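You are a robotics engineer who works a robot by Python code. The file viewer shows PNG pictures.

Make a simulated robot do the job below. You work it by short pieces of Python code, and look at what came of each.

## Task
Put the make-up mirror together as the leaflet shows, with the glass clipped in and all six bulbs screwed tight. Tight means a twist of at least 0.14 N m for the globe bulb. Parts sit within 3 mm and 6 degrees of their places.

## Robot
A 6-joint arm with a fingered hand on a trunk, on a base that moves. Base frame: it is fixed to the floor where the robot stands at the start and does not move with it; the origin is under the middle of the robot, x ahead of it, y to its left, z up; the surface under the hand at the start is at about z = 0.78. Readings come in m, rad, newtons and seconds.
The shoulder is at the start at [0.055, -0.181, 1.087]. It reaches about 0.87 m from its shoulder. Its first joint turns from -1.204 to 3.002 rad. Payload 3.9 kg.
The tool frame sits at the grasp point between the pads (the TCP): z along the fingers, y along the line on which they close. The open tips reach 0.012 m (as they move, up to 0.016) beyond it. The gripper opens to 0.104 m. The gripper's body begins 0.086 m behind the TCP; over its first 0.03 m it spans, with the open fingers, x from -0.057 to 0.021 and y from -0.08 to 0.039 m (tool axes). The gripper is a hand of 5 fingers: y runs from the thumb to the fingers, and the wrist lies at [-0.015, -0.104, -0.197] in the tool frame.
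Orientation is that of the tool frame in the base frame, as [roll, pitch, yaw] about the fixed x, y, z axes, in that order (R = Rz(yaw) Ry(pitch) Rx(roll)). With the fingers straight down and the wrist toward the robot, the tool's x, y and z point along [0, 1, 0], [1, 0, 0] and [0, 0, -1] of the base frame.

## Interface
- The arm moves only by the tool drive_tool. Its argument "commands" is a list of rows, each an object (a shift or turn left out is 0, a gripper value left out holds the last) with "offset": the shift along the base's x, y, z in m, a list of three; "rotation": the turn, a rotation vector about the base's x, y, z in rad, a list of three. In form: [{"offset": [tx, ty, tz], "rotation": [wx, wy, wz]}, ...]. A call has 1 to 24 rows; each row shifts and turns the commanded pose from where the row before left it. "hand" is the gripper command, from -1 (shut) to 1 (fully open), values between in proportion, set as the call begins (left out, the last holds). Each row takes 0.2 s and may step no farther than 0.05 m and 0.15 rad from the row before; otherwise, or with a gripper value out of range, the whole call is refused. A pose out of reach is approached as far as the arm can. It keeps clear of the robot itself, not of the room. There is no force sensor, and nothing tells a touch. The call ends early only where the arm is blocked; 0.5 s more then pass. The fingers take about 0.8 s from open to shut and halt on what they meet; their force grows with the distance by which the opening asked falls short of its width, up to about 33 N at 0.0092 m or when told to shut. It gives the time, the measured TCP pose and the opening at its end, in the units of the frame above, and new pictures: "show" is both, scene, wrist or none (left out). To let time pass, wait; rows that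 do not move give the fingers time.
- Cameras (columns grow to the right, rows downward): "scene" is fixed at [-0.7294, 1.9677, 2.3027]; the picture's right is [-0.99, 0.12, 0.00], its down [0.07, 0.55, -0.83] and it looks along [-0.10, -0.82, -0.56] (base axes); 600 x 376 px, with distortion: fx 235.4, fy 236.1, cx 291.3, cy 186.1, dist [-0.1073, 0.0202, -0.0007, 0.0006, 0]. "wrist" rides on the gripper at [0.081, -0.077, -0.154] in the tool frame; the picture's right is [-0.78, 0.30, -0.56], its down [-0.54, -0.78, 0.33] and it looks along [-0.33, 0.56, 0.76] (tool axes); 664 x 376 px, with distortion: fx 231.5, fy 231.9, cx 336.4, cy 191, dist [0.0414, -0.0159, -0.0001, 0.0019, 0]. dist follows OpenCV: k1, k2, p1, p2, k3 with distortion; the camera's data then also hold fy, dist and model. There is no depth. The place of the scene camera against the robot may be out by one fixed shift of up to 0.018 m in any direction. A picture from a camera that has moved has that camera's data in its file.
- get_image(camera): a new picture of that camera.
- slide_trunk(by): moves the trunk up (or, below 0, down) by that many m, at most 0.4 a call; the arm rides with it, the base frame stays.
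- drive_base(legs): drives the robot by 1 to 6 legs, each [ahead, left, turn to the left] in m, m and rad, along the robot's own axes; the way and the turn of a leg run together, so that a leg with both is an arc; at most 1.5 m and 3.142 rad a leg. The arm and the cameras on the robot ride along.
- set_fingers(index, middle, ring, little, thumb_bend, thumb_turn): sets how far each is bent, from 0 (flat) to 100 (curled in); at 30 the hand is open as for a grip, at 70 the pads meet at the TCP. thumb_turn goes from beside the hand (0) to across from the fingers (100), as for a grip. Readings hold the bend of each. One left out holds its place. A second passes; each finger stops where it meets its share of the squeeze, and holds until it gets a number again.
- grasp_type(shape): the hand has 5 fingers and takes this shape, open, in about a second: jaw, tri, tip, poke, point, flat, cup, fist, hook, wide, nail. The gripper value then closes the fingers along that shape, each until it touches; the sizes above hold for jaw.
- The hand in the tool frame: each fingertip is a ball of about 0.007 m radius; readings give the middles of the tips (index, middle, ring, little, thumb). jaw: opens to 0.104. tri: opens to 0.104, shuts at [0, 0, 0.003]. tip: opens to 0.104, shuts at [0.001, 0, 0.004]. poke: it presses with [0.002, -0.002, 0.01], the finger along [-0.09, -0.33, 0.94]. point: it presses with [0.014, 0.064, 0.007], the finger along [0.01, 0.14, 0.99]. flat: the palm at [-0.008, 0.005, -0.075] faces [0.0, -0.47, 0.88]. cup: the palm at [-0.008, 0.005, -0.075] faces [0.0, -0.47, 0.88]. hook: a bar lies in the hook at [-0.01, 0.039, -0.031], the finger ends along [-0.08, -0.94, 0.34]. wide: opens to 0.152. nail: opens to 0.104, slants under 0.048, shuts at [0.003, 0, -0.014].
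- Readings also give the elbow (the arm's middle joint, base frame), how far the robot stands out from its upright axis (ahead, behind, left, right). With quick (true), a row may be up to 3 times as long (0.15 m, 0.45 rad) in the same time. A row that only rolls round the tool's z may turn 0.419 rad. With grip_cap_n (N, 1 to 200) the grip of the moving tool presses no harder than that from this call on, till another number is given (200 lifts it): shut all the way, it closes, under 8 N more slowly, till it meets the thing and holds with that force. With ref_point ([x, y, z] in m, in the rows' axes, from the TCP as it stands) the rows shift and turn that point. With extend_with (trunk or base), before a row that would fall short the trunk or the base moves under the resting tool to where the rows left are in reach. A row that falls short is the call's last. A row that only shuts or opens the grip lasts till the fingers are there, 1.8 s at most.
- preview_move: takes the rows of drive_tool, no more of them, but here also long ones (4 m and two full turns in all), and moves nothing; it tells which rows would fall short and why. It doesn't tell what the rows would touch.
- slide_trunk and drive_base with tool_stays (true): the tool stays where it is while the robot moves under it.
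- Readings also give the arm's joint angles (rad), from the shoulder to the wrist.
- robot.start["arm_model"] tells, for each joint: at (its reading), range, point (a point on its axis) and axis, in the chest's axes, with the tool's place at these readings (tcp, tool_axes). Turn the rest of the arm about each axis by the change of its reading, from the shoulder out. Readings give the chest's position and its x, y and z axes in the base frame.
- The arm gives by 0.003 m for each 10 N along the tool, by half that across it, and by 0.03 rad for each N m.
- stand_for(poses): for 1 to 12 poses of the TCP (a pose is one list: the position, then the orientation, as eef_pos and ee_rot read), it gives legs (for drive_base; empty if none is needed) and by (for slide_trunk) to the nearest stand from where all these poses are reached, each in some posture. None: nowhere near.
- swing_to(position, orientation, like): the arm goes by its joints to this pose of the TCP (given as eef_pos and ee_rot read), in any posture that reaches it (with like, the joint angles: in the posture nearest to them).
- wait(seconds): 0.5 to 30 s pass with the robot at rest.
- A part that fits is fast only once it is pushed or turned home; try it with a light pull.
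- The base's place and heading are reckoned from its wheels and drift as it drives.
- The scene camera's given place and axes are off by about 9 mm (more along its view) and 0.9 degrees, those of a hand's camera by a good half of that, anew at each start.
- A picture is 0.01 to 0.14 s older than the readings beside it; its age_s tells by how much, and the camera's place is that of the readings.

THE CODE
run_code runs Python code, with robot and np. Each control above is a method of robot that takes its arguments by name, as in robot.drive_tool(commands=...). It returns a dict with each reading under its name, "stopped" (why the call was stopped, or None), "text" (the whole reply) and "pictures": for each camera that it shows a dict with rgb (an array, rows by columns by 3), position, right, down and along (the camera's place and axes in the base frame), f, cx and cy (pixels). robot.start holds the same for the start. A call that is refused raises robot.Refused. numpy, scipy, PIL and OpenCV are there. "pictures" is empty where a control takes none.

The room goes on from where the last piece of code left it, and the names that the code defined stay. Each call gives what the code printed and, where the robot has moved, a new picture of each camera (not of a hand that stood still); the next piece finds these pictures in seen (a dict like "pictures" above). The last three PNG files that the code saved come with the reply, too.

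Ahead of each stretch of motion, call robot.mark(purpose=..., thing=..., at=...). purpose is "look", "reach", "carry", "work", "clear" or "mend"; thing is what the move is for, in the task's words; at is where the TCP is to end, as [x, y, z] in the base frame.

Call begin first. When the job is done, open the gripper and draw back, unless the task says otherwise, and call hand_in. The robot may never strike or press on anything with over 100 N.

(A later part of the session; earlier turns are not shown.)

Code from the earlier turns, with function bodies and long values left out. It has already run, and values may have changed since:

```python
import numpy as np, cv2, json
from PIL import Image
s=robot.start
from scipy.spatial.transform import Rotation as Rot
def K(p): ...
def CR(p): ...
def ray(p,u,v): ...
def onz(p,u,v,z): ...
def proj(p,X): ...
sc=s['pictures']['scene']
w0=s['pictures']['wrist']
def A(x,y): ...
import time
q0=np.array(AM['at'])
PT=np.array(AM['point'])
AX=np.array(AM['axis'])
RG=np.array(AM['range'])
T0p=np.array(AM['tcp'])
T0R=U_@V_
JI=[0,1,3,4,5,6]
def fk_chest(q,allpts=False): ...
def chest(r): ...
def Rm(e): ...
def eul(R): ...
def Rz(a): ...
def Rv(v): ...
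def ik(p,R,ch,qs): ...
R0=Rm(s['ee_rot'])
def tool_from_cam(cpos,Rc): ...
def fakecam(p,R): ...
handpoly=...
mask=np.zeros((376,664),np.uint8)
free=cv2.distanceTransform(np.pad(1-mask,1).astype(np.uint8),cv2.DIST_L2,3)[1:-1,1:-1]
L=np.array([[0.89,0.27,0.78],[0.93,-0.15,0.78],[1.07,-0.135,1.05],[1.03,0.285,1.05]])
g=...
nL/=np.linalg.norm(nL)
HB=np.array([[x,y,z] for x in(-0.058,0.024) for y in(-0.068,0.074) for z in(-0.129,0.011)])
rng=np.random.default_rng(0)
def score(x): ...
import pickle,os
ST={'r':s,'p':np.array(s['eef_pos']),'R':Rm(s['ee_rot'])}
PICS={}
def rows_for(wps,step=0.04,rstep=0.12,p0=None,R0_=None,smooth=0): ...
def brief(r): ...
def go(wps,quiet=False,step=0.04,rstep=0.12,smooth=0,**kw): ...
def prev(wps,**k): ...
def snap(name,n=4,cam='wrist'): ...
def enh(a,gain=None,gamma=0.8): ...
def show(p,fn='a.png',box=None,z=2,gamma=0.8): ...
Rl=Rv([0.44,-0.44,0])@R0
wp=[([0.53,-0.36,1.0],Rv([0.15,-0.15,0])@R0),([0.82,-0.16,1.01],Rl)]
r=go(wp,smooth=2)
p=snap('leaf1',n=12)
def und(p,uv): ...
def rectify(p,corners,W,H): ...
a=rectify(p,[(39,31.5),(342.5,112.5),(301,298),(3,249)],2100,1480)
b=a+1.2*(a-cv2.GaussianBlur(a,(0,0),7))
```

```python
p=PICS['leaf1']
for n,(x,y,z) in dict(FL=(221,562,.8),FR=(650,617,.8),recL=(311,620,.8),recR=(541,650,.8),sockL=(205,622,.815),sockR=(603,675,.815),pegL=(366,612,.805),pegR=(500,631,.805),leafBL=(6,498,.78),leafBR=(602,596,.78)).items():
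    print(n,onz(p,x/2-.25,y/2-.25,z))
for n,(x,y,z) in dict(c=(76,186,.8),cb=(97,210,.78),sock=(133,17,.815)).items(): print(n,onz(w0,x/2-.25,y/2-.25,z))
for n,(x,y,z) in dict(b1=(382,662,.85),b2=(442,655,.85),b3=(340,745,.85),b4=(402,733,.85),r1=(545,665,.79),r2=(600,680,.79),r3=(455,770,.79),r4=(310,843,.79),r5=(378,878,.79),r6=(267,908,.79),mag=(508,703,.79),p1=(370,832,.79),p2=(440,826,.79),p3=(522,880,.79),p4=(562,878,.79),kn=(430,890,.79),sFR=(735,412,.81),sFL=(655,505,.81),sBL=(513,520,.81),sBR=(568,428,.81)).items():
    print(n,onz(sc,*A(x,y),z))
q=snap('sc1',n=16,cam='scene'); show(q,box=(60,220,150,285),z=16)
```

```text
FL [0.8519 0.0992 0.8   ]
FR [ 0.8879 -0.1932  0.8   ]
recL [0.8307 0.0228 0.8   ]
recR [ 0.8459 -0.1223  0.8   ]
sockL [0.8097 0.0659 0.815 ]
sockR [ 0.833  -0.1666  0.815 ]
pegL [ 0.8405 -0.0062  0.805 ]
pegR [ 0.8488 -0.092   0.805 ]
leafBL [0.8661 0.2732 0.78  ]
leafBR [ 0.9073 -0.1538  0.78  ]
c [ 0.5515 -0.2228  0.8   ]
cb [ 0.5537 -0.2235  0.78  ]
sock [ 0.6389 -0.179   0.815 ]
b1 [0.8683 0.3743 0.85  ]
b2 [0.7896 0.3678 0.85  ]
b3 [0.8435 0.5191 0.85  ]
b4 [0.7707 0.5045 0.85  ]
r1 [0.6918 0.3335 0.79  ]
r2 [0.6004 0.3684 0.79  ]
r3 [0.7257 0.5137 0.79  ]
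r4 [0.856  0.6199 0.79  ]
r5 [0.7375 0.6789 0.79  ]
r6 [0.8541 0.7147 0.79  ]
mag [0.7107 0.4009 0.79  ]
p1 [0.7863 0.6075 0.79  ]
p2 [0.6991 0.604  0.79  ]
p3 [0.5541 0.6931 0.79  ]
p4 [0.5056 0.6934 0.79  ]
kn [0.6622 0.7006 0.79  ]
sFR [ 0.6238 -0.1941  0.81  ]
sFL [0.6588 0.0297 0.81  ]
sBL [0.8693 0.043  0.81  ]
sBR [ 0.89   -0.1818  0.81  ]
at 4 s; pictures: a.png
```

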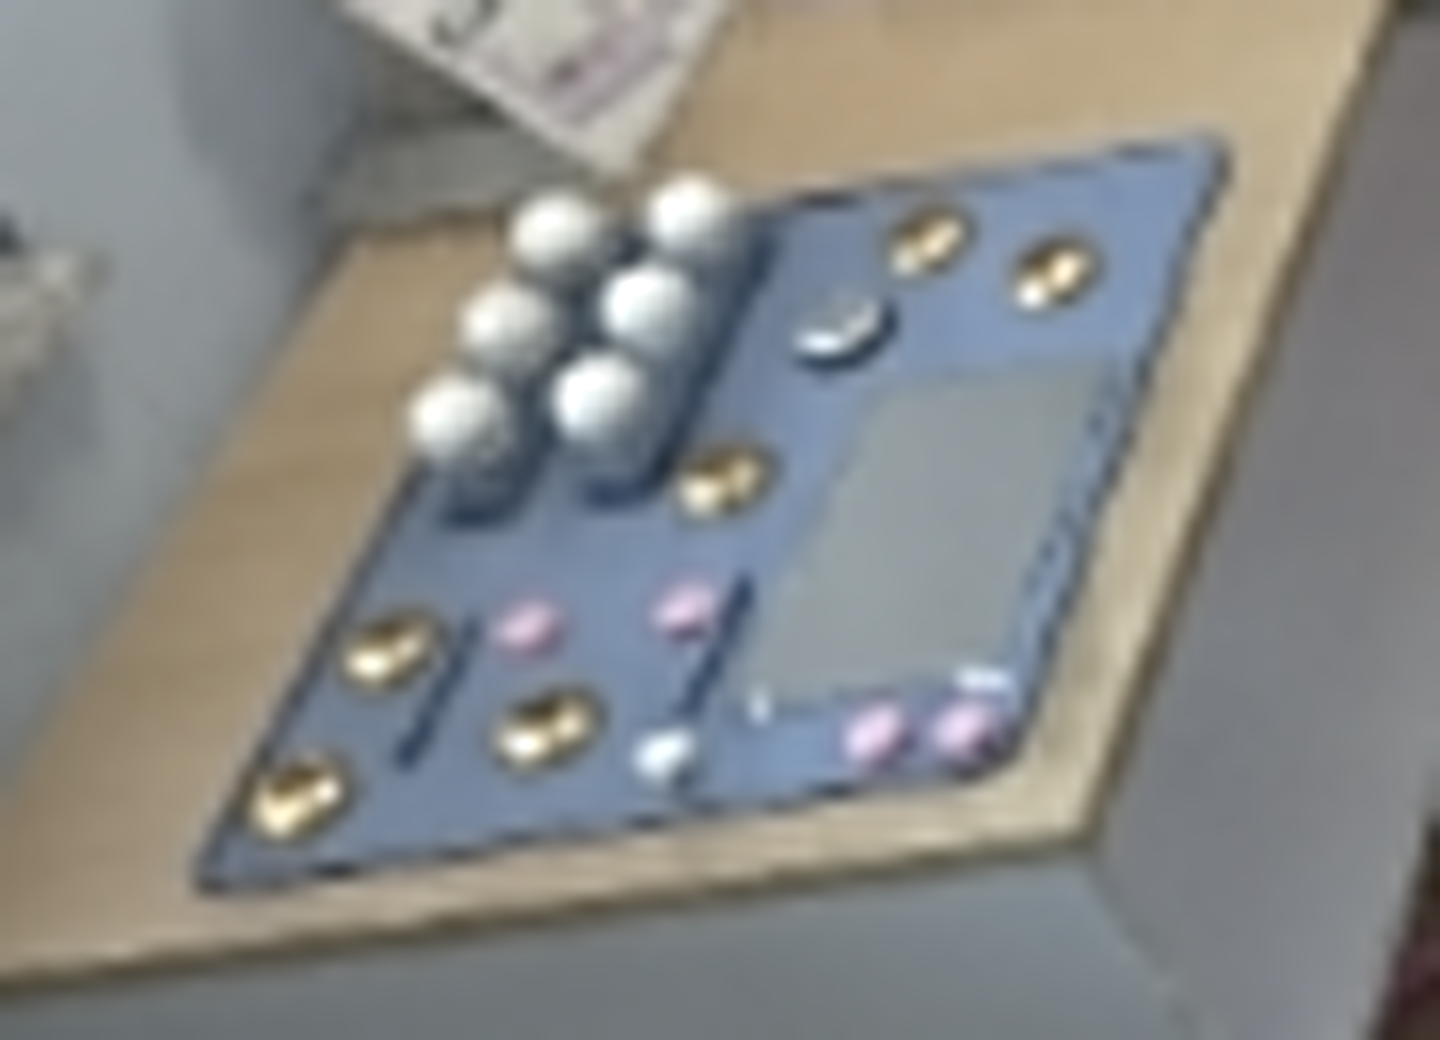

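```python
AXn=np.array([a/np.linalg.norm(a) if np.linalg.norm(a)>0 else a for a in AX])
def rotm(a,th):
    Kx=np.array([[0,-a[2],a[1]],[a[2],0,-a[0]],[-a[1],a[0],0]])
    return np.eye(3)+np.sin(th)[:,None,None]*Kx+(1-np.cos(th))[:,None,None]*(Kx@Kx)
def fkv(Q):
    n=len(Q); R=np.tile(np.eye(3),(n,1,1)); t=np.zeros((n,3)); pts=[];axs=[]
    for i in JI:
        pts.append(R@PT[i]+t); axs.append(R@AXn[i])
        Ri=rotm(AXn[i],Q[:,i]-q0[i]); t=np.einsum('nij,nj->ni',R,PT[i]-Ri@PT[i])+t; R=R@Ri
    return R@T0p+t,R@T0R,np.stack(pts,1),np.stack(axs,1)
def ikv(P,Rs,ch,Qs,it=40,marg=0.06):
    cp,cR=ch; Pc=(np.array(P)-cp)@cR; Rc=cR.T@np.array(Rs); Q=np.array(Qs,float).copy()
    if Q.ndim==1: Q=np.tile(Q,(len(Pc),1))
    lo=RG[JI,0]+marg; hi=RG[JI,1]-marg; lo[2]=0.3
    for k in range(it):
        p,R,pts,axs=fkv(Q); e=np.c_[Pc-p,0.25*Rot.from_matrix(Rc@R.transpose(0,2,1)).as_rotvec()]
        J=np.concatenate([np.cross(axs,p[:,None]-pts),0.25*axs],2).transpose(0,2,1)
        dq=np.einsum('nji,nj->ni',J,np.linalg.solve(J@J.transpose(0,2,1)+2e-4*np.eye(6),e[...,None])[...,0])
        dq*=np.minimum(1,0.4/np.abs(dq).max(1,keepdims=True).clip(1e-9))
        Q[:,JI]=np.clip(Q[:,JI]+dq,lo,hi)
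    return Q,np.linalg.norm(e,axis=1)
TH=np.radians(6); ub=np.array([np.cos(TH),np.sin(TH),0]); vb=np.array([-np.sin(TH),np.cos(TH),0])
def chest_at(x,y,h,dz=0):
    cp,cR=chest(s); return Rz(h)@np.array([0.017,-0.002,cp[2]+dz])+[x,y,0],Rz(h)@cR
RD=np.array([[0,1,0],[1,0,0],[0,0,-1.]]).T
TG=dict(sBR=(0.833,-0.167,.86),sFR=(0.64,-0.18,.86),sBL=(.81,.066,.86),sFL=(.615,.045,.86),knob=(.575,-.13,.81),glassM=(.73,-.06,.81),glass=(.545,.56,.79),r6=(.81,.735,.79),r4=(.81,.64,.79),p4=(.46,.71,.79),b1=(.82,.39,.85),b3=(.80,.54,.85),r2=(.555,.39,.79))
yaws=np.radians(np.arange(-120,151,10))
def evalstand(u,v,h,dz=0,tilt=0):
    b=u*ub+v*vb; ch=chest_at(b[0],b[1],h+TH,dz); out={}
    P=np.repeat(np.array(list(TG.values())),len(yaws),0); Rs=np.array([Rz(y+TH)@RD@Rv([tilt,0,0]) for _ in TG for y in yaws])
    Q,e=ikv(P,Rs,ch,[0.9,0.7,0,1.4,0.7,-1.3,0.2]); ok=(e<1e-3).reshape(len(TG),-1)
    return ' '.join(f"{n}:{np.degrees(yaws[o].min()):.0f}..{np.degrees(yaws[o].max()):.0f}" if o.any() else f"{n}:--" for n,o in zip(TG,ok))
for h in (0,30,50,70):
    for v in (0.1,0.2,0.3,0.4):
        print(h,v,evalstand(0.135,v,np.radians(h)))
```

```text
0 0.1 sBR:-100..60 sFR:-20..80 sBL:-20..90 sFL:-- knob:-60..90 glassM:-80..70 glass:-- r6:-- r4:-- p4:-- b1:-- b3:-- r2:--
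0 0.2 sBR:-90..30 sFR:-50..70 sBL:-100..80 sFL:-40..60 knob:-50..90 glassM:-90..70 glass:-- r6:-- r4:-- p4:-- b1:-- b3:-- r2:--
0 0.3 sBR:-60..-10 sFR:-80..60 sBL:-100..60 sFL:-10..80 knob:-70..80 glassM:-110..80 glass:-- r6:-- r4:-- p4:-- b1:30..60 b3:-- r2:--
0 0.4 sBR:-- sFR:-120..30 sBL:-90..40 sFL:-40..70 knob:-90..70 glassM:-120..40 glass:-- r6:-- r4:-- p4:-- b1:-30..60 b3:60..60 r2:--
30 0.1 sBR:-70..80 sFR:-- sBL:-30..90 sFL:130..140 knob:-- glassM:110..120 glass:-- r6:-- r4:-- p4:-- b1:-40..90 b3:-- r2:--
30 0.2 sBR:-120..50 sFR:-- sBL:-40..90 sFL:-- knob:-- glassM:110..120 glass:-- r6:-- r4:-- p4:-- b1:-70..100 b3:-20..80 r2:60..60
30 0.3 sBR:-100..-80 sFR:-- sBL:-60..90 sFL:-- knob:-- glassM:90..100 glass:-- r6:-- r4:0..60 p4:-- b1:-70..110 b3:-60..100 r2:20..110
30 0.4 sBR:-- sFR:-- sBL:-80..60 sFL:-- knob:-- glassM:50..50 glass:50..60 r6:0..50 r4:-40..80 p4:-- b1:-60..90 b3:-80..110 r2:-40..140
50 0.1 sBR:-- sFR:-- sBL:-80..130 sFL:-- knob:-- glassM:-- glass:60..130 r6:-- r4:-- p4:120..120 b1:-70..120 b3:-20..80 r2:30..120
50 0.2 sBR:-- sFR:-- sBL:130..130 sFL:-- knob:-- glassM:-- glass:40..110 r6:-- r4:0..70 p4:110..150 b1:-30..110 b3:-60..110 r2:-30..150
50 0.3 sBR:-110..-110 sFR:-- sBL:-- sFL:-- knob:-- glassM:-- glass:10..130 r6:0..60 r4:-40..90 p4:90..100 b1:-30..110 b3:-40..110 r2:--
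50 0.4 sBR:-- sFR:-- sBL:-- sFL:-- knob:-- glassM:-- glass:-20..150 r6:-40..90 r4:-80..110 p4:70..80 b1:100..110 b3:-20..110 r2:--
70 0.1 sBR:-- sFR:-- sBL:-- sFL:-- knob:-- glassM:-- glass:-10..150 r6:-- r4:10..60 p4:-30..150 b1:-20..130 b3:-50..110 r2:--
70 0.2 sBR:-- sFR:-- sBL:-- sFL:-- knob:-- glassM:-- glass:10..150 r6:10..60 r4:-40..90 p4:-20..140 b1:130..130 b3:-20..130 r2:--
70 0.3 sBR:-- sFR:-- sBL:-- sFL:-- knob:-- glassM:-- glass:-- r6:-40..90 r4:-70..110 p4:-10..150 b1:-- b3:-30..130 r2:--
70 0.4 sBR:-- sFR:-- sBL:-- sFL:-- knob:-- glassM:-- glass:-- r6:-70..110 r4:-40..130 p4:0..150 b1:140..140 b3:140..140 r2:--
at 4 s; pictures: none, as the robot has not moved
```

```python
seeds=[[0.9,0.7,0,1.4,0.7,-1.3,0.2],[1.2,-0.1,0,1.2,-0.2,-1.2,0.3],[0.3,1.2,0,1.5,1.2,-1.3,0.0],[0.6,0.2,0,1.9,0.0,-1.5,-1],[0.6,0.2,0,1.9,0.0,-1.5,1.5]]
def rngs(o):
    out=[];i=0
    while i<len(o):
        if o[i]:
            j=i
            while j+1<len(o) and o[j+1]: j+=1
            out.append(f"{np.degrees(yaws[i]):.0f}..{np.degrees(yaws[j]):.0f}"); i=j+1
        else: i+=1
    return ','.join(out) or '--'
def evalstand(u,v,h,dz=0,tilt=0,TG=TG,ret=False):
    b=u*ub+v*vb; ch=chest_at(b[0],b[1],h+TH,dz)
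    P=np.repeat(np.array(list(TG.values())),len(yaws),0); Rs=np.array([Rz(y+TH)@RD@Rv([tilt,0,0]) for _ in TG for y in yaws])
    ok=np.zeros(len(P),bool)
    for sd in seeds:
        idx=np.where(~ok)[0]
        if len(idx)==0: break
        Q,e=ikv(P[idx],Rs[idx],ch,sd,it=30); ok[idx]=e<1e-3
    ok=ok.reshape(len(TG),-1)
    if ret: return ok
    return ' '.join(f"{n}:{rngs(o)}" for n,o in zip(TG,ok))
t=time.time()
for dz in (0.0,0.1,0.2):
  for h in (0,25,45):
    for v in (0.2,0.35):
        print(dz,h,v,evalstand(0.135,v,np.radians(h),dz))
print(time.time()-t)
print(robot.stand_for(poses=[list(TG[k])+list(eul(Rz(TH)@RD)) for k in ('sBR','sFR','sBL','sFL','glassM')])['text'])
print(robot.stand_for(poses=[list(TG[k])+list(eul(Rz(TH)@RD)) for k in ('glass','glassM')])['text'])
```

```text
0.0 0 0.2 sBR:-90..30 sFR:-50..-30,30..70 sBL:-100..80 sFL:-40..-30,0..20,40..60 knob:-90..-80,-50..-40,70..90 glassM:-90..70 glass:-- r6:-- r4:-- p4:-- b1:-- b3:-- r2:--
0.0 0 0.35 sBR:-- sFR:-90..-50,10..60 sBL:-100..50 sFL:-50..80 knob:-110..-80,50..80 glassM:-120..60 glass:-- r6:-- r4:-- p4:-- b1:10..60 b3:-- r2:--
0.0 25 0.2 sBR:-120..-60,30..50 sFR:-- sBL:-40..90 sFL:140..140 knob:-- glassM:-120..-70,90..110 glass:-- r6:-- r4:-- p4:-- b1:-60..100 b3:-10..70 r2:--
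0.0 25 0.35 sBR:-80..-10 sFR:-- sBL:-70..-40,40..80 sFL:-- knob:-- glassM:-120..-110,70..80 glass:-- r6:-- r4:-10..60 p4:-- b1:-80..100 b3:-60..100 r2:10..20,40..110
0.0 45 0.2 sBR:-- sFR:-- sBL:-120..-100,120..120 sFL:-- knob:-- glassM:-- glass:60..100 r6:-- r4:10..60 p4:140..150 b1:-50..110 b3:-50..100 r2:10..130
0.0 45 0.35 sBR:-- sFR:-- sBL:-- sFL:-- knob:-- glassM:-- glass:20..130 r6:-10..70 r4:-50..100 p4:-- b1:-30..0,70..110 b3:-50..110 r2:--
0.1 0 0.2 sBR:-80..20 sFR:-80..80 sBL:-90..70 sFL:-90..-90,-50..80 knob:-90..0,40..100 glassM:-120..100 glass:-- r6:-- r4:-- p4:-- b1:-- b3:-- r2:--
0.1 0 0.35 sBR:-- sFR:-120..50 sBL:-90..50 sFL:-80..90 knob:-110..-50,30..80 glassM:-120..50 glass:-- r6:-- r4:-- p4:-- b1:0..50 b3:-- r2:--
0.1 25 0.2 sBR:-110..-30,10..40 sFR:140..150 sBL:-80..100 sFL:-60..-60,-40..-40,130..140 knob:-- glassM:-80..-50,70..110 glass:-- r6:-- r4:-- p4:-- b1:-50..90 b3:0..50 r2:70..100
0.1 25 0.35 sBR:-70..-20 sFR:-- sBL:-120..-10,20..70 sFL:150..150 knob:100..150 glassM:-120..-80,40..60 glass:80..100 r6:-- r4:10..40 p4:-- b1:-90..100 b3:-50..90 r2:0..120
0.1 45 0.2 sBR:-120..-120 sFR:-- sBL:-120..-110,-80..-80,100..120 sFL:-- knob:-- glassM:130..150 glass:60..130 r6:-- r4:-- p4:130..150 b1:-90..120 b3:-40..90 r2:-60..-50,0..140
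0.1 45 0.35 sBR:-80..-80,-30..-30 sFR:-- sBL:-120..-120,70..70 sFL:-- knob:-- glassM:-- glass:-60..-50,0..140 r6:10..50 r4:-40..80 p4:90..130 b1:-60..120 b3:-90..120 r2:-40..20,140..150
0.2 0 0.2 sBR:-60..0 sFR:-120..100 sBL:-70..60 sFL:-110..90 knob:-120..100 glassM:-110..70 glass:-- r6:-- r4:-- p4:-- b1:-- b3:-- r2:--
0.2 0 0.35 sBR:-- sFR:-120..30 sBL:-70..30 sFL:-110..90 knob:-120..70 glassM:-90..30 glass:-- r6:-- r4:-- p4:-- b1:-20..30 b3:-- r2:70..120
0.2 25 0.2 sBR:-100..30 sFR:-120..-110,90..140 sBL:-120..90 sFL:-70..0,90..140 knob:-120..-70,100..150 glassM:-120..100 glass:-- r6:-- r4:-- p4:-- b1:-30..70 b3:-- r2:60..140
0.2 25 0.35 sBR:-- sFR:-120..-120,30..30 sBL:-110..50 sFL:-100..-80,100..150 knob:-120..-120,50..80 glassM:-120..40 glass:60..140 r6:-- r4:-- p4:-- b1:-70..80 b3:-40..70 r2:-90..-70,-30..130
0.2 45 0.2 sBR:-110..-90 sFR:120..150 sBL:-100..-50,70..110 sFL:-- knob:-- glassM:-120..-100,80..110 glass:-80..-80,40..150 r6:-- r4:-- p4:110..130 b1:-70..100 b3:-20..80 r2:-70..150
0.2 45 0.35 sBR:-- sFR:-- sBL:-120..-80,50..60 sFL:-- knob:40..40 glassM:-120..-100,20..20 glass:-80..150 r6:-- r4:-10..60 p4:80..150 b1:-100..100 b3:-70..100 r2:-70..150
9.826953172683716
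legs: [[0.15, 0.225, 0.0]]
by: 0.0
legs: [[-0.075, 0.225, 0.0], [0.0, 0.0, 0.524]]
by: -0.1
at 4 s; pictures: scene, wrist
```

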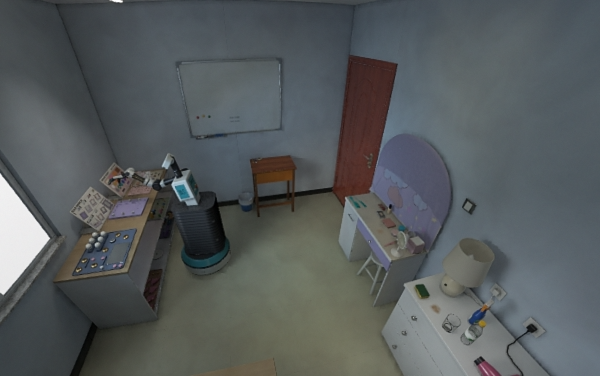

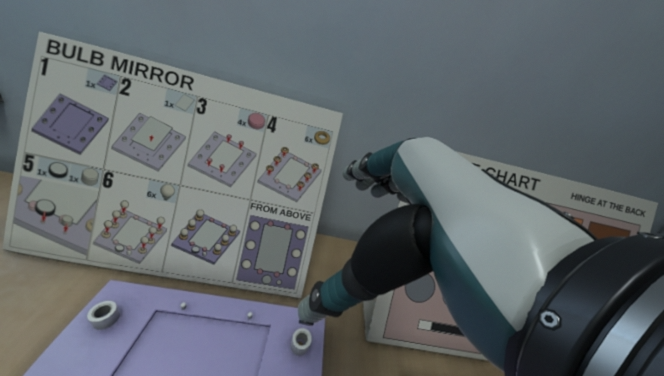

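```python
robot.mark(purpose='reach',thing='glass',at=[0.55,0.56,0.95])
r=go([([0.66,-0.19,0.97],Rz(TH)@RD)])
p=snap('m1',n=8); show(p)
```

```text
t 5.4 pos [0.6573, -0.1903, 0.9709] rot [3.133, 0.001, 1.68] gap 0.1037 q [1.189, -0.075, 0.0, 1.527, -0.009, -1.887, -0.065] stopped None
  err mm [-2.7 -0.3  0.9] rad [-0.0001 -0.0087  0.0045]
at 5 s; pictures: scene, wrist, a.png
```

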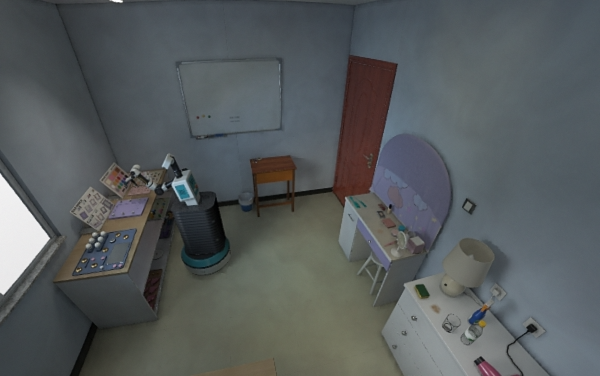

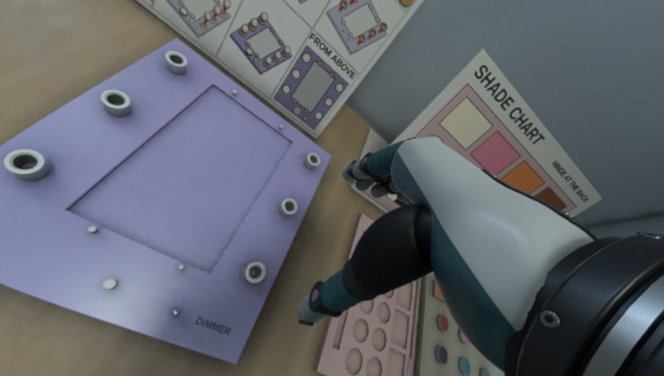

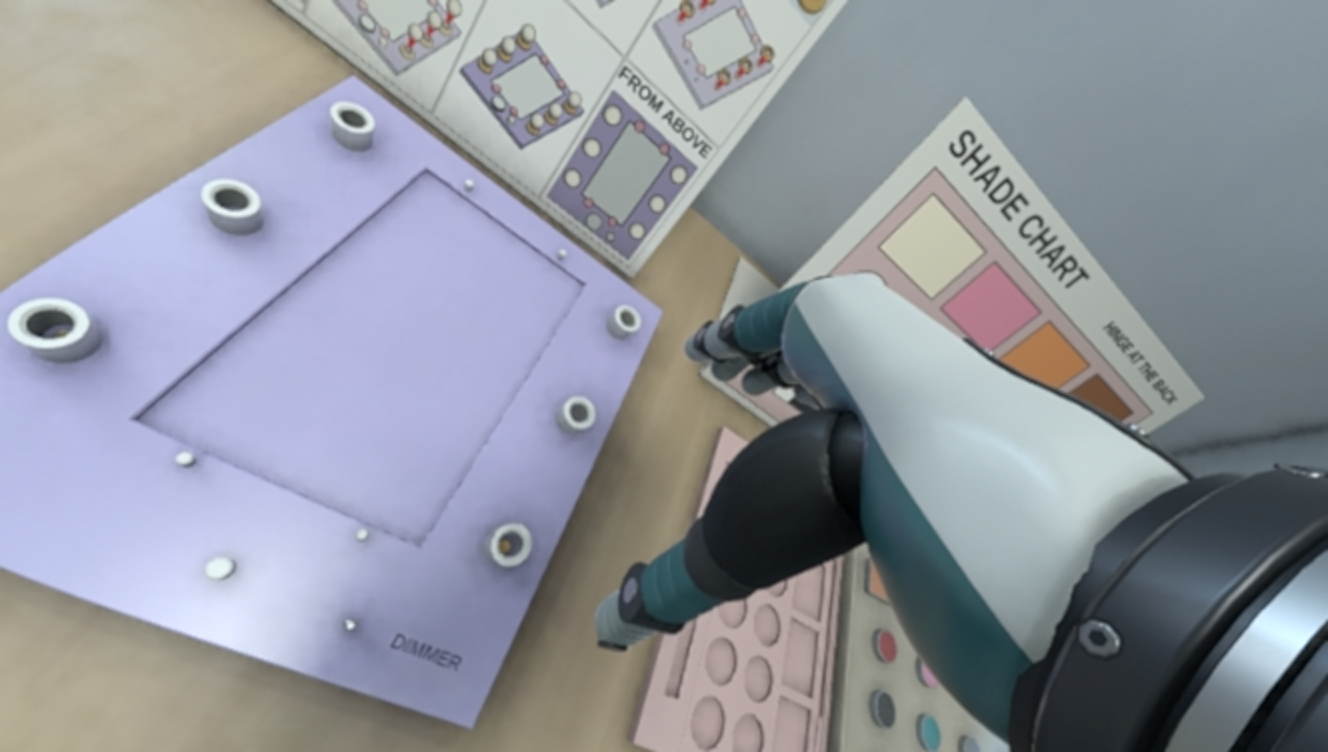

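```python
w0p=dict(w0); w0p['rgb']=w0['rgb'].astype(float); w0p['r']={k:v for k,v in s.items() if k!='pictures'}; PICS['w0']=w0p
def tri(obs):
    Aa=np.zeros((3,3)); b=np.zeros(3)
    for p,(u,v) in obs:
        d=ray(p,u,v); M=np.eye(3)-np.outer(d,d); Aa+=M; b+=M@p['position']
    X=np.linalg.solve(Aa,b); return X,[np.round(proj(p,X)[0]-uv,1) for p,uv in obs]
h=lambda x,y:(x/2-.25,y/2-.25)
m1=PICS['m1']; l1=PICS['leaf1']
for n,o in dict(FL=[(l1,h(221,562)),(m1,h(354,76))],FR=[(l1,h(650,617)),(m1,h(662,313))],recL=[(l1,h(311,620)),(m1,h(427,169))],recR=[(l1,h(541,650)),(m1,h(585,284))],sBL=[(l1,h(205,622)),(m1,h(351,118))],sBR=[(l1,h(603,675)),(m1,h(625,319))],sFR=[(w0,h(133,17)),(m1,h(511,545))],cFR=[(w0,h(76,186)),(m1,h(472,727))],leafBR=[(l1,h(602,596)),(m1,h(632,278))]).items(): print(n,*tri(o))
for n,(x,y) in dict(r1=(427,169),r2=(585,284),r3=(420,546),r4=(133,418)).items(): print(n,onz(m1,*h(x,y),0.8))
show(m1,'a.png',box=(0,120,200,320),z=6); show(m1,'b.png',box=(150,20,350,220),z=6)
```

```text
FL [0.846  0.0918 0.8123] [array([-0.8, -0.6]), array([0.5, 1. ])]
FR [ 0.8928 -0.1944  0.792 ] [array([0., 0.]), array([-0., -0.])]
recL [0.8266 0.0185 0.8095] [array([-0.3, -0.2]), array([0.2, 0.3])]
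recR [ 0.8423 -0.1215  0.8081] [array([-0.9, -0.5]), array([0.5, 0.7])]
sBL [0.8068 0.062  0.8229] [array([-0.8, -0.6]), array([0.5, 0.9])]
sBR [ 0.8304 -0.1648  0.8212] [array([-1. , -0.6]), array([0.5, 0.7])]
sFR [ 0.6349 -0.1841  0.8211] [array([ 0.3, -0.1]), array([-0.2,  0.1])]
cFR [ 0.5514 -0.224   0.8015] [array([ 0.8, -0.2]), array([-0.5,  0.5])]
leafBR [ 0.8983 -0.1519  0.7947] [array([-0.9, -0.5]), array([0.5, 0.7])]
r1 [0.8344 0.0231 0.8   ]
r2 [ 0.8497 -0.1202  0.8   ]
r3 [ 0.6135 -0.1432  0.8   ]
r4 [0.5998 0.0006 0.8   ]
at 5 s; pictures: a.png, b.png
```

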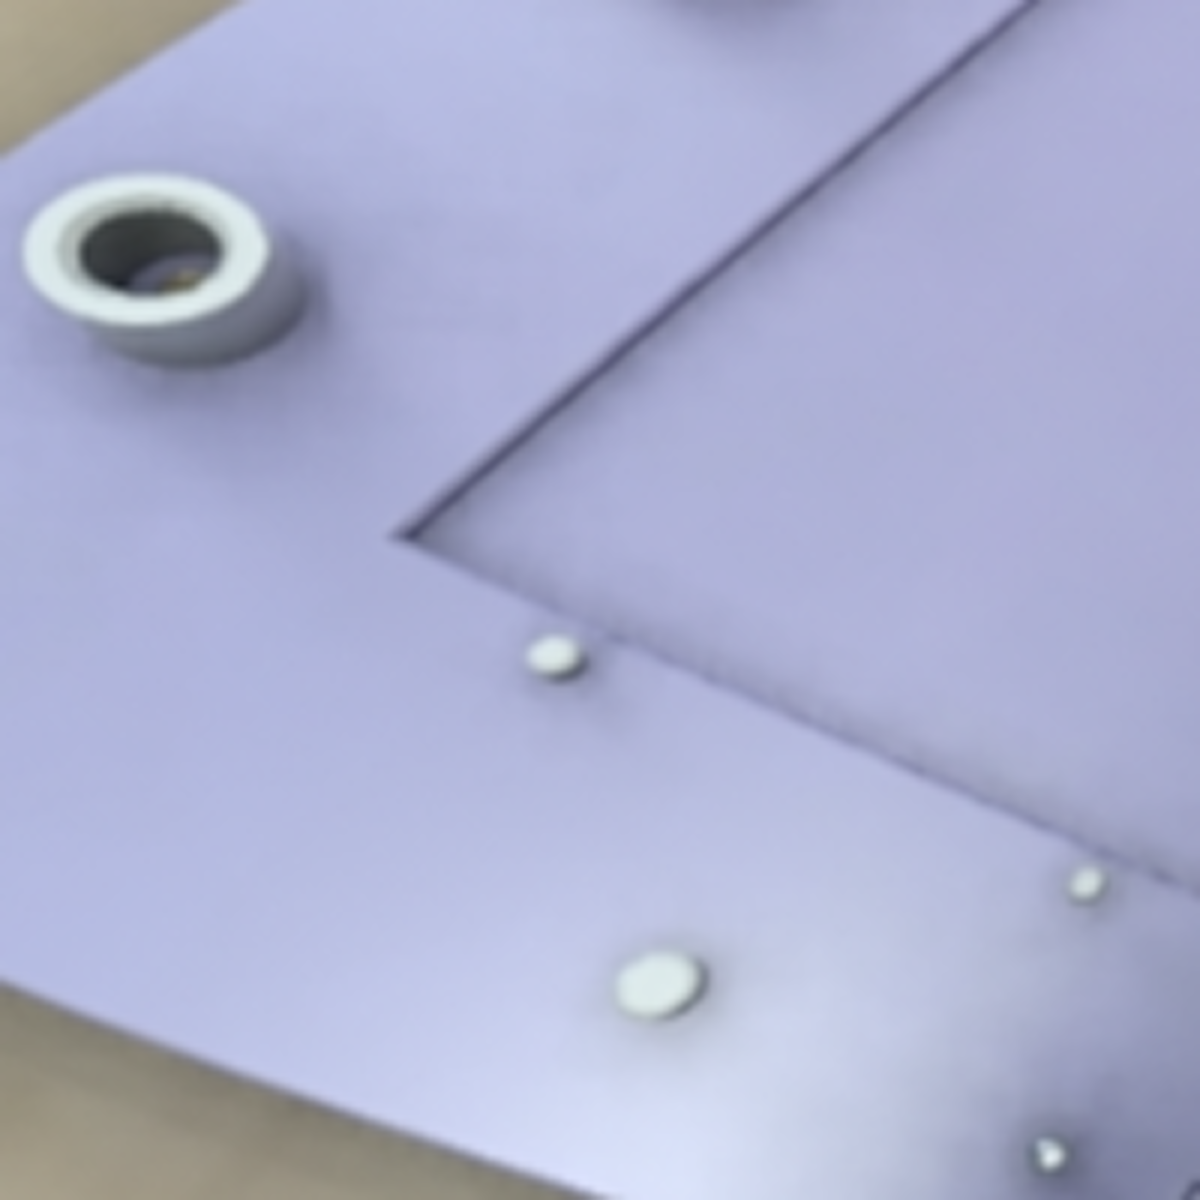

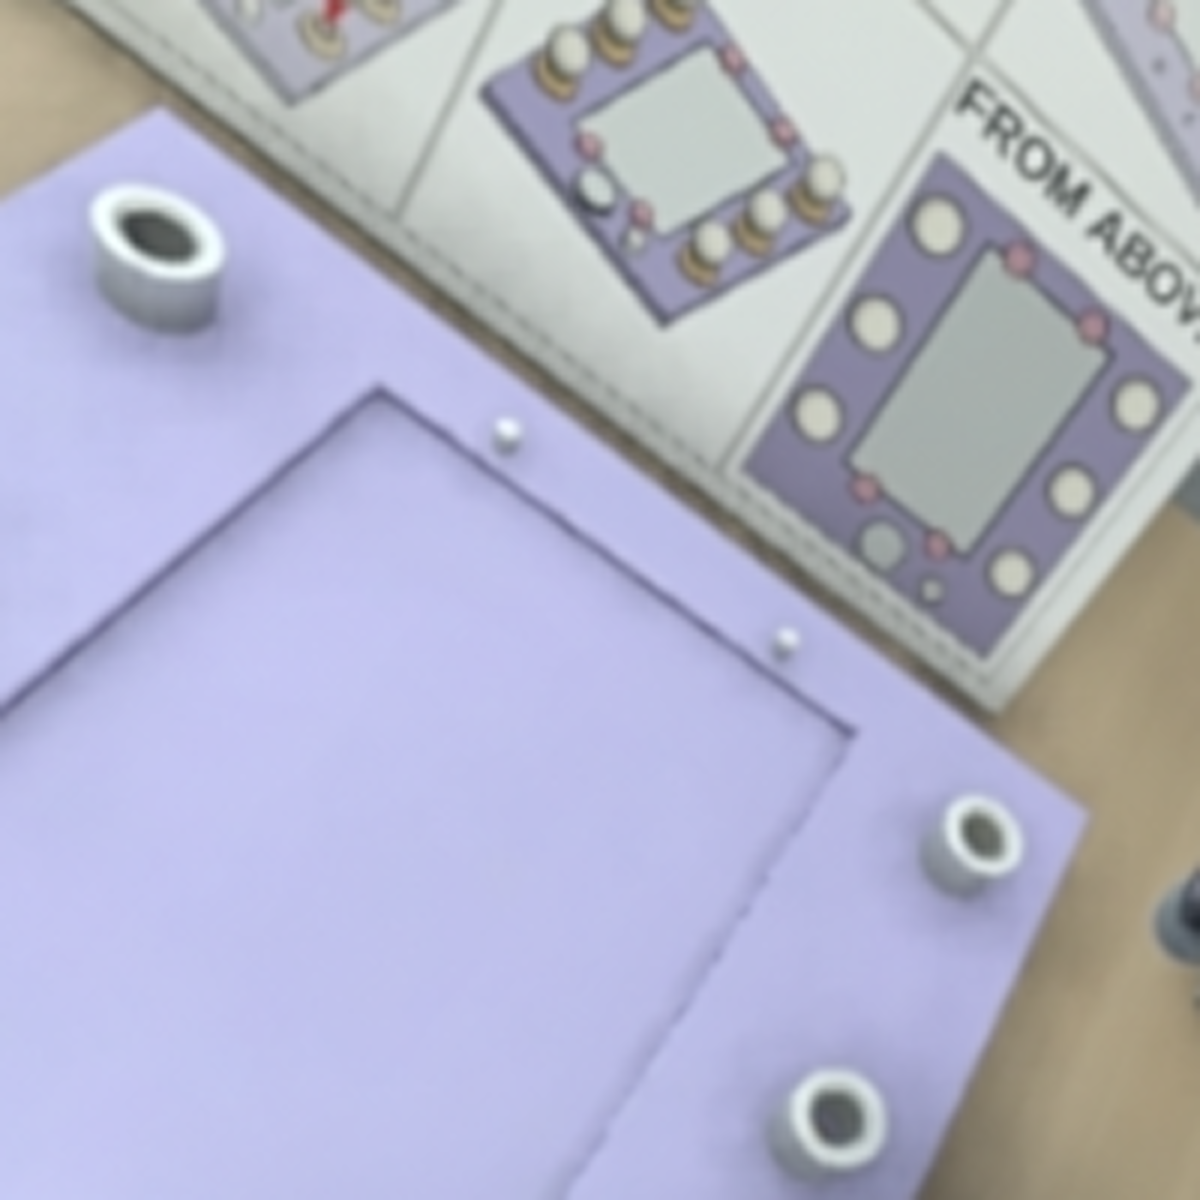

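```python
def sync(r):
    ST['r']=r; ST['p']=np.array(r['eef_pos']); ST['R']=Rm(r['ee_rot'])
r=robot.slide_trunk(by=0.12); sync(r); print(r['text'])
r=robot.drive_base(legs=[[0.063,0.705,float(TH)]]); sync(r); print(r['text'])
p=snap('mat1',n=8); show(p)
```

```text
time: 7.5
eef_pos: [0.6592, -0.1899, 1.0889]
ee_rot: [3.14, -0.001, 1.68]
finger_gap: 0.1037
shape: jaw
bend: [30.0, 30.0, 30.0, 30.0, 30.0, 97.0]
fingertips: [[0.0064, 0.0577, 0.0035], [-0.0111, 0.0589, 0.0046], [-0.0281, 0.0588, 0.0], [-0.043, 0.0572, -0.019], [-0.0002, -0.0586, 0.002]]
joint angles: [1.124, -0.07, 0.0, 1.353, 0.0, -1.778, -0.059]
elbow: [0.3301, -0.1567, 1.0812]
trunk travel left (down, up): [-0.32, 0.137]
robot x, y, heading: [0.0021, -0.0021, 0.002]
stands out: [0.736, 0.284, 0.284, 0.284]
chest position: [-0.0137, -0.0015, 1.2154]
chest axes: [[0.9986, 0.0001, -0.0537], [0.0, 1.0, 0.0018], [0.0537, -0.0018, 0.9986]]
time: 11.5
eef_pos: [0.6956, 0.5889, 1.092]
ee_rot: [3.137, -0.001, 1.795]
finger_gap: 0.1037
shape: jaw
bend: [30.0, 30.0, 30.0, 30.0, 30.0, 97.0]
fingertips: [[0.0064, 0.0577, 0.0035], [-0.0111, 0.0589, 0.0046], [-0.0281, 0.0588, 0.0], [-0.043, 0.0572, -0.019], [-0.0002, -0.0586, 0.002]]
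joint angles: [1.124, -0.068, 0.0, 1.356, 0.003, -1.78, -0.059]
elbow: [0.3621, 0.5837, 1.084]
trunk travel left (down, up): [-0.319, 0.138]
robot x, y, heading: [0.0219, 0.7047, 0.121]
stands out: [0.735, 0.291, 0.284, 0.285]
chest position: [0.0051, 0.6976, 1.2149]
chest axes: [[0.9917, 0.1169, -0.0536], [-0.1169, 0.9931, 0.0031], [0.0536, 0.0032, 0.9986]]
at 12 s; pictures: scene, wrist, a.png
```

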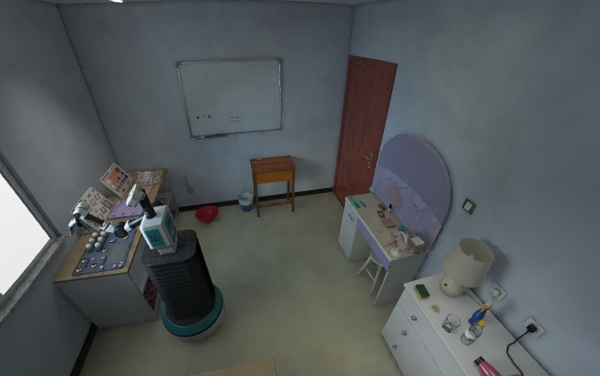

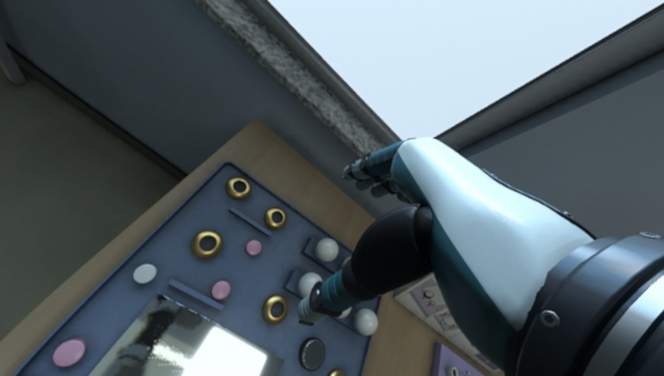

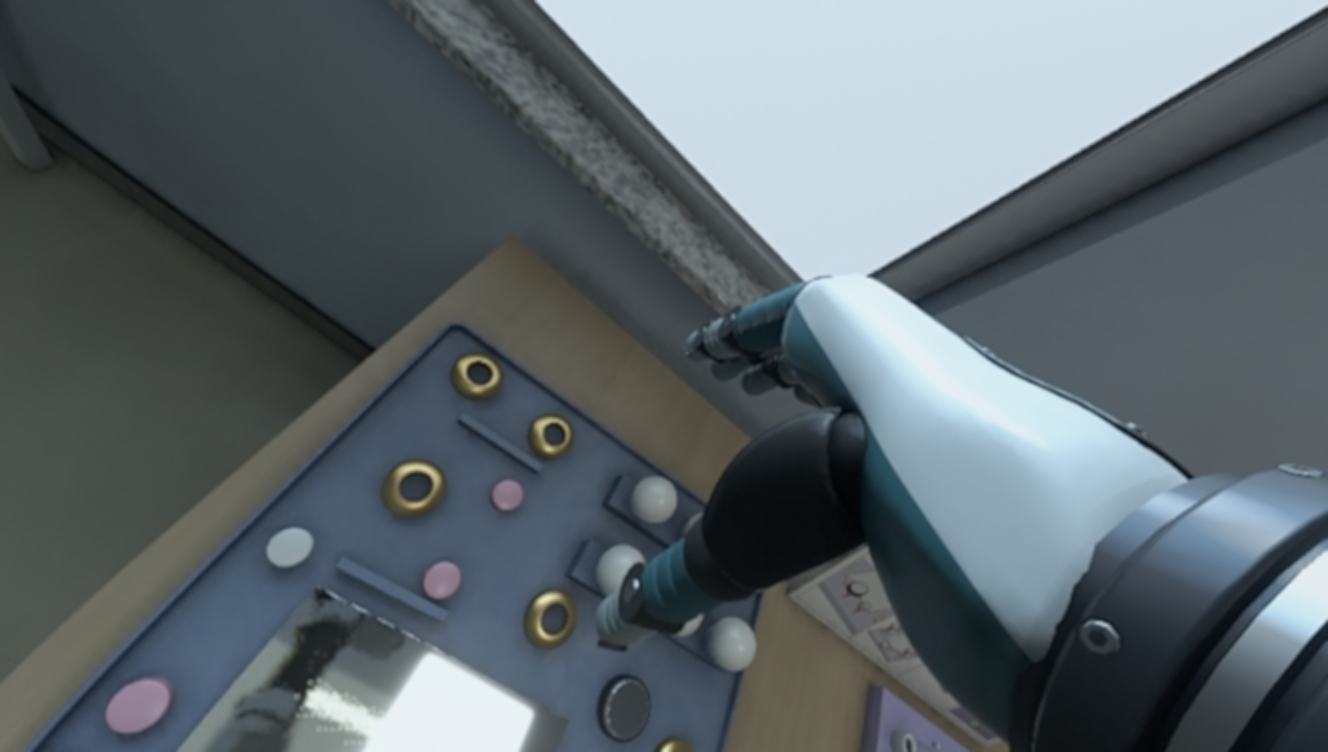

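```python
p=PICS['mat1']
for n,(x,y,z) in dict(g1=(318,588,.79),g2=(568,720,.79),r6=(477,375,.795),r4=(551,435,.795),r5=(414,487,.795),r3=(551,619,.795),p1=(507,494,.795),p2=(442,580,.795),p3=(139,704,.795),kn=(289,547,.80),mag=(625,707,.795),b3=(654,498,.85),b1=(731,643,.85),b4=(622,569,.85),corner=(513,236,.78),matc=(455,324,.785),ridge1=(340,565,.79),ridge2=(445,612,.79)).items():
    print(n,onz(p,*h(x,y),z))
show(p,'a.png',box=(40,150,400,376),z=4,gamma=.6)
```

```text
g1 [0.6001 0.6577 0.79  ]
g2 [0.6263 0.4324 0.79  ]
r6 [0.7994 0.6978 0.795 ]
r4 [0.8044 0.6053 0.795 ]
r5 [0.689  0.6623 0.795 ]
r3 [0.676  0.4967 0.795 ]
p1 [0.7326 0.5996 0.795 ]
p2 [0.6492 0.5935 0.795 ]
p3 [0.5085 0.6821 0.795 ]
kn [0.6092 0.6918 0.8   ]
mag [0.6589 0.3912 0.795 ]
b3 [0.8029 0.4946 0.85  ]
b1 [0.7466 0.3502 0.85  ]
b4 [0.7314 0.4854 0.85  ]
corner [0.9643 0.7917 0.78  ]
matc [0.8286 0.7502 0.785 ]
ridge1 [0.6183 0.6585 0.79  ]
ridge2 [0.6339 0.5741 0.79  ]
at 12 s; pictures: a.png
```

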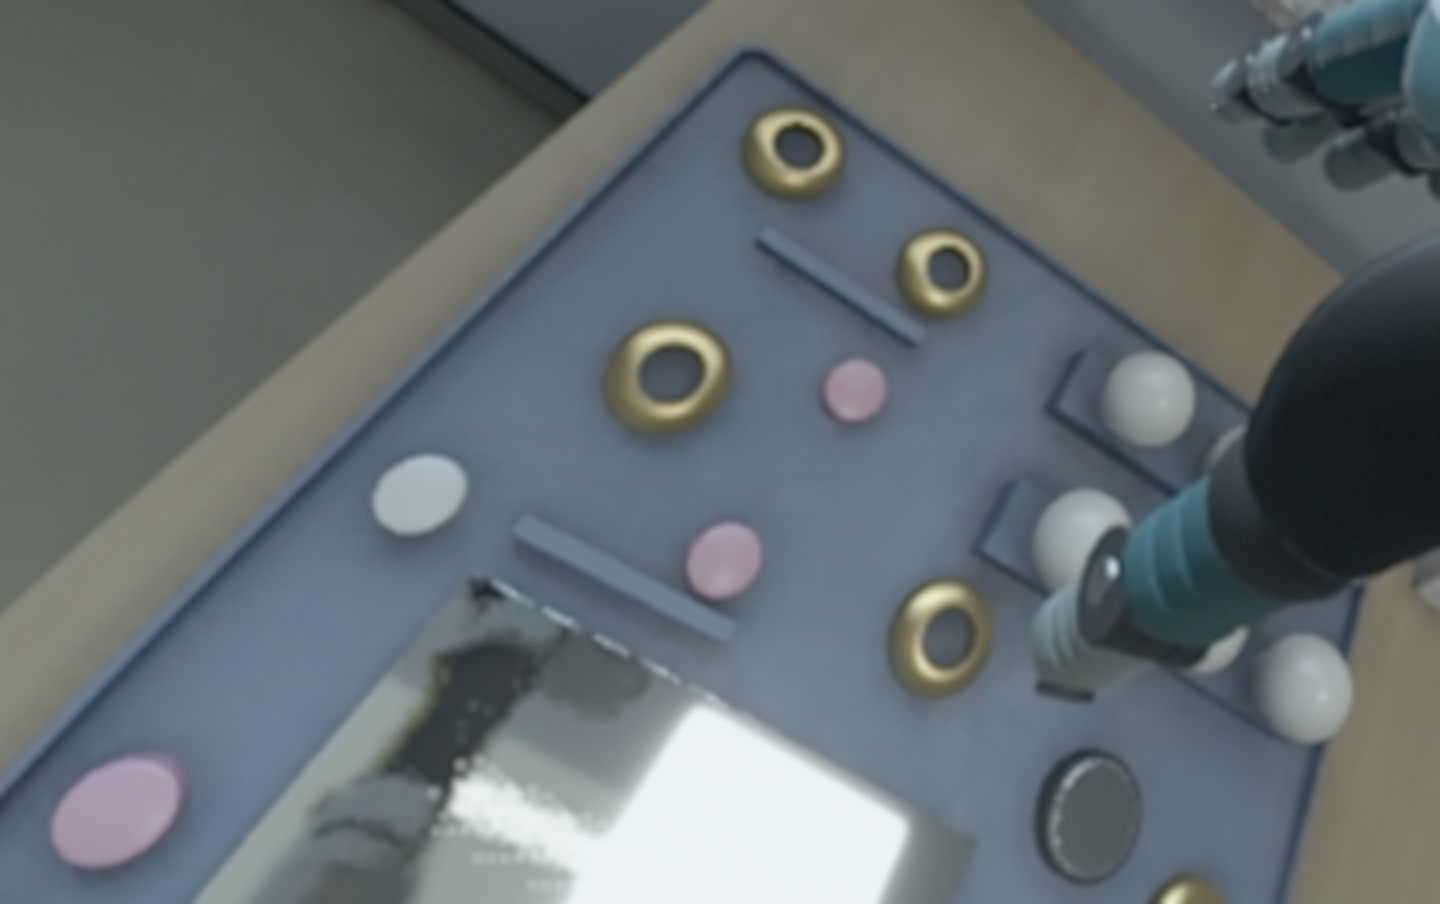

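```python
def chk(poses,ch=None,q=None,marg=0.0):
    ch=ch or chest(ST['r']); q=np.array(ST['r']['joint angles']) if q is None else q
    for p,R in poses:
        Q,e=ikv([p],[R],ch,q,it=60,marg=marg); print(np.round(p,3),Q[0].round(2),'OK' if e[0]<1e-3 else f'FAIL {e[0]:.3f}'); q=Q[0]
def Ry_(d): return Rz(np.radians(d))@RD
for yw in (6.6,-20,-40):
    chk([([0.53,0.42,0.95],Ry_(yw)),([0.545,0.48,0.90],Ry_(yw)),([0.545,0.537,0.85],Ry_(yw)),([0.545,0.537,0.80],Ry_(yw))])
for d in (0.05,0.1):
    cp,cR=chest(ST['r']); print(d)
    chk([([0.53,0.42,0.95],Ry_(6.6)),([0.545,0.537,0.88],Ry_(6.6)),([0.545,0.537,0.80],Ry_(6.6))],ch=(cp-d*ub,cR))
```

```text
[0.53 0.42 0.95] [ 0.3   0.64  0.    2.13  0.58 -1.63  0.33] OK
[0.545 0.48  0.9  ] [ 0.33  0.25  0.    2.03  0.23 -1.65  0.11] OK
[0.545 0.537 0.85 ] [ 0.3  -0.01  0.    1.93 -0.01 -1.53 -0.  ] OK
[0.545 0.537 0.8  ] [ 0.23 -0.01  0.    1.84 -0.01 -1.37  0.  ] OK
[0.53 0.42 0.95] [ 0.39  0.33  0.    2.09  0.05 -1.84  0.48] OK
[0.545 0.48  0.9  ] [ 0.38  0.04  0.    1.96 -0.24 -1.69  0.36] OK
[0.545 0.537 0.85 ] [ 0.32 -0.17  0.    1.84 -0.44 -1.5   0.36] OK
[0.545 0.537 0.8  ] [ 0.25 -0.16  0.    1.75 -0.43 -1.35  0.42] OK
[0.53 0.42 0.95] [ 0.46  0.16  0.    1.98 -0.31 -1.9   0.61] OK
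[0.545 0.48  0.9  ] [ 0.42 -0.07  0.    1.85 -0.53 -1.71  0.61] OK
[0.545 0.537 0.85 ] [ 0.36 -0.24  0.    1.72 -0.69 -1.54  0.68] OK
[0.545 0.537 0.8  ] [ 0.3  -0.22  0.    1.63 -0.68 -1.41  0.77] OK
0.05
[0.53 0.42 0.95] [ 0.48  0.47  0.    1.93  0.46 -1.67  0.16] OK
[0.545 0.537 0.88 ] [ 0.47 -0.    0.    1.78 -0.   -1.55  0.  ] OK
[0.545 0.537 0.8  ] [ 0.38 -0.    0.    1.64 -0.   -1.32  0.  ] OK
0.1
[0.53 0.42 0.95] [ 0.63  0.36  0.    1.7   0.36 -1.62  0.05] OK
[0.545 0.537 0.88 ] [ 0.61 -0.    0.    1.55 -0.   -1.46  0.  ] OK
[0.545 0.537 0.8  ] [ 0.52 -0.    0.    1.41 -0.   -1.24  0.  ] OK
at 12 s; pictures: none, as the robot has not moved
```

```python
robot.mark(purpose='reach',thing='glass',at=[0.545,0.537,0.80])
r=robot.grasp_type(shape='wide'); ST['r']=r; print(r['text'])
r=go([([0.535,0.43,0.945],Ry_(6.6))])
p=snap('g1',n=8); show(p)
```

```text
time: 12.4
eef_pos: [0.6939, 0.5917, 1.0906]
ee_rot: [3.137, 0.0, 1.795]
finger_gap: 0.1507
shape: wide
bend: [14.0, 16.0, 16.0, 4.0, 0.0, 100.0]
fingertips: [[0.0067, 0.0814, -0.0141], [-0.0116, 0.0829, -0.013], [-0.0278, 0.0795, -0.0145], [-0.0441, 0.0736, -0.0339], [-0.001, -0.0828, -0.0147]]
joint angles: [1.124, -0.068, 0.0, 1.36, 0.002, -1.782, -0.059]
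elbow: [0.3589, 0.5818, 1.0824]
trunk travel left (down, up): [-0.319, 0.138]
robot x, y, heading: [0.0219, 0.7048, 0.121]
stands out: [0.755, 0.291, 0.284, 0.284]
chest position: [0.0055, 0.6995, 1.2157]
chest axes: [[0.9917, 0.1169, -0.0536], [-0.117, 0.9931, 0.0017], [0.0534, 0.0045, 0.9986]]
t 14.5 pos [0.531, 0.4314, 0.9417] rot [-3.141, 0.002, 1.687] gap 0.1515 q [0.309, 0.552, 0.0, 2.136, 0.504, -1.676, 0.283] stopped None
  err mm [-4.   1.4 -3.3] rad [-0.0021  0.0004  0.001 ]
at 14 s; pictures: scene, wrist, a.png
```

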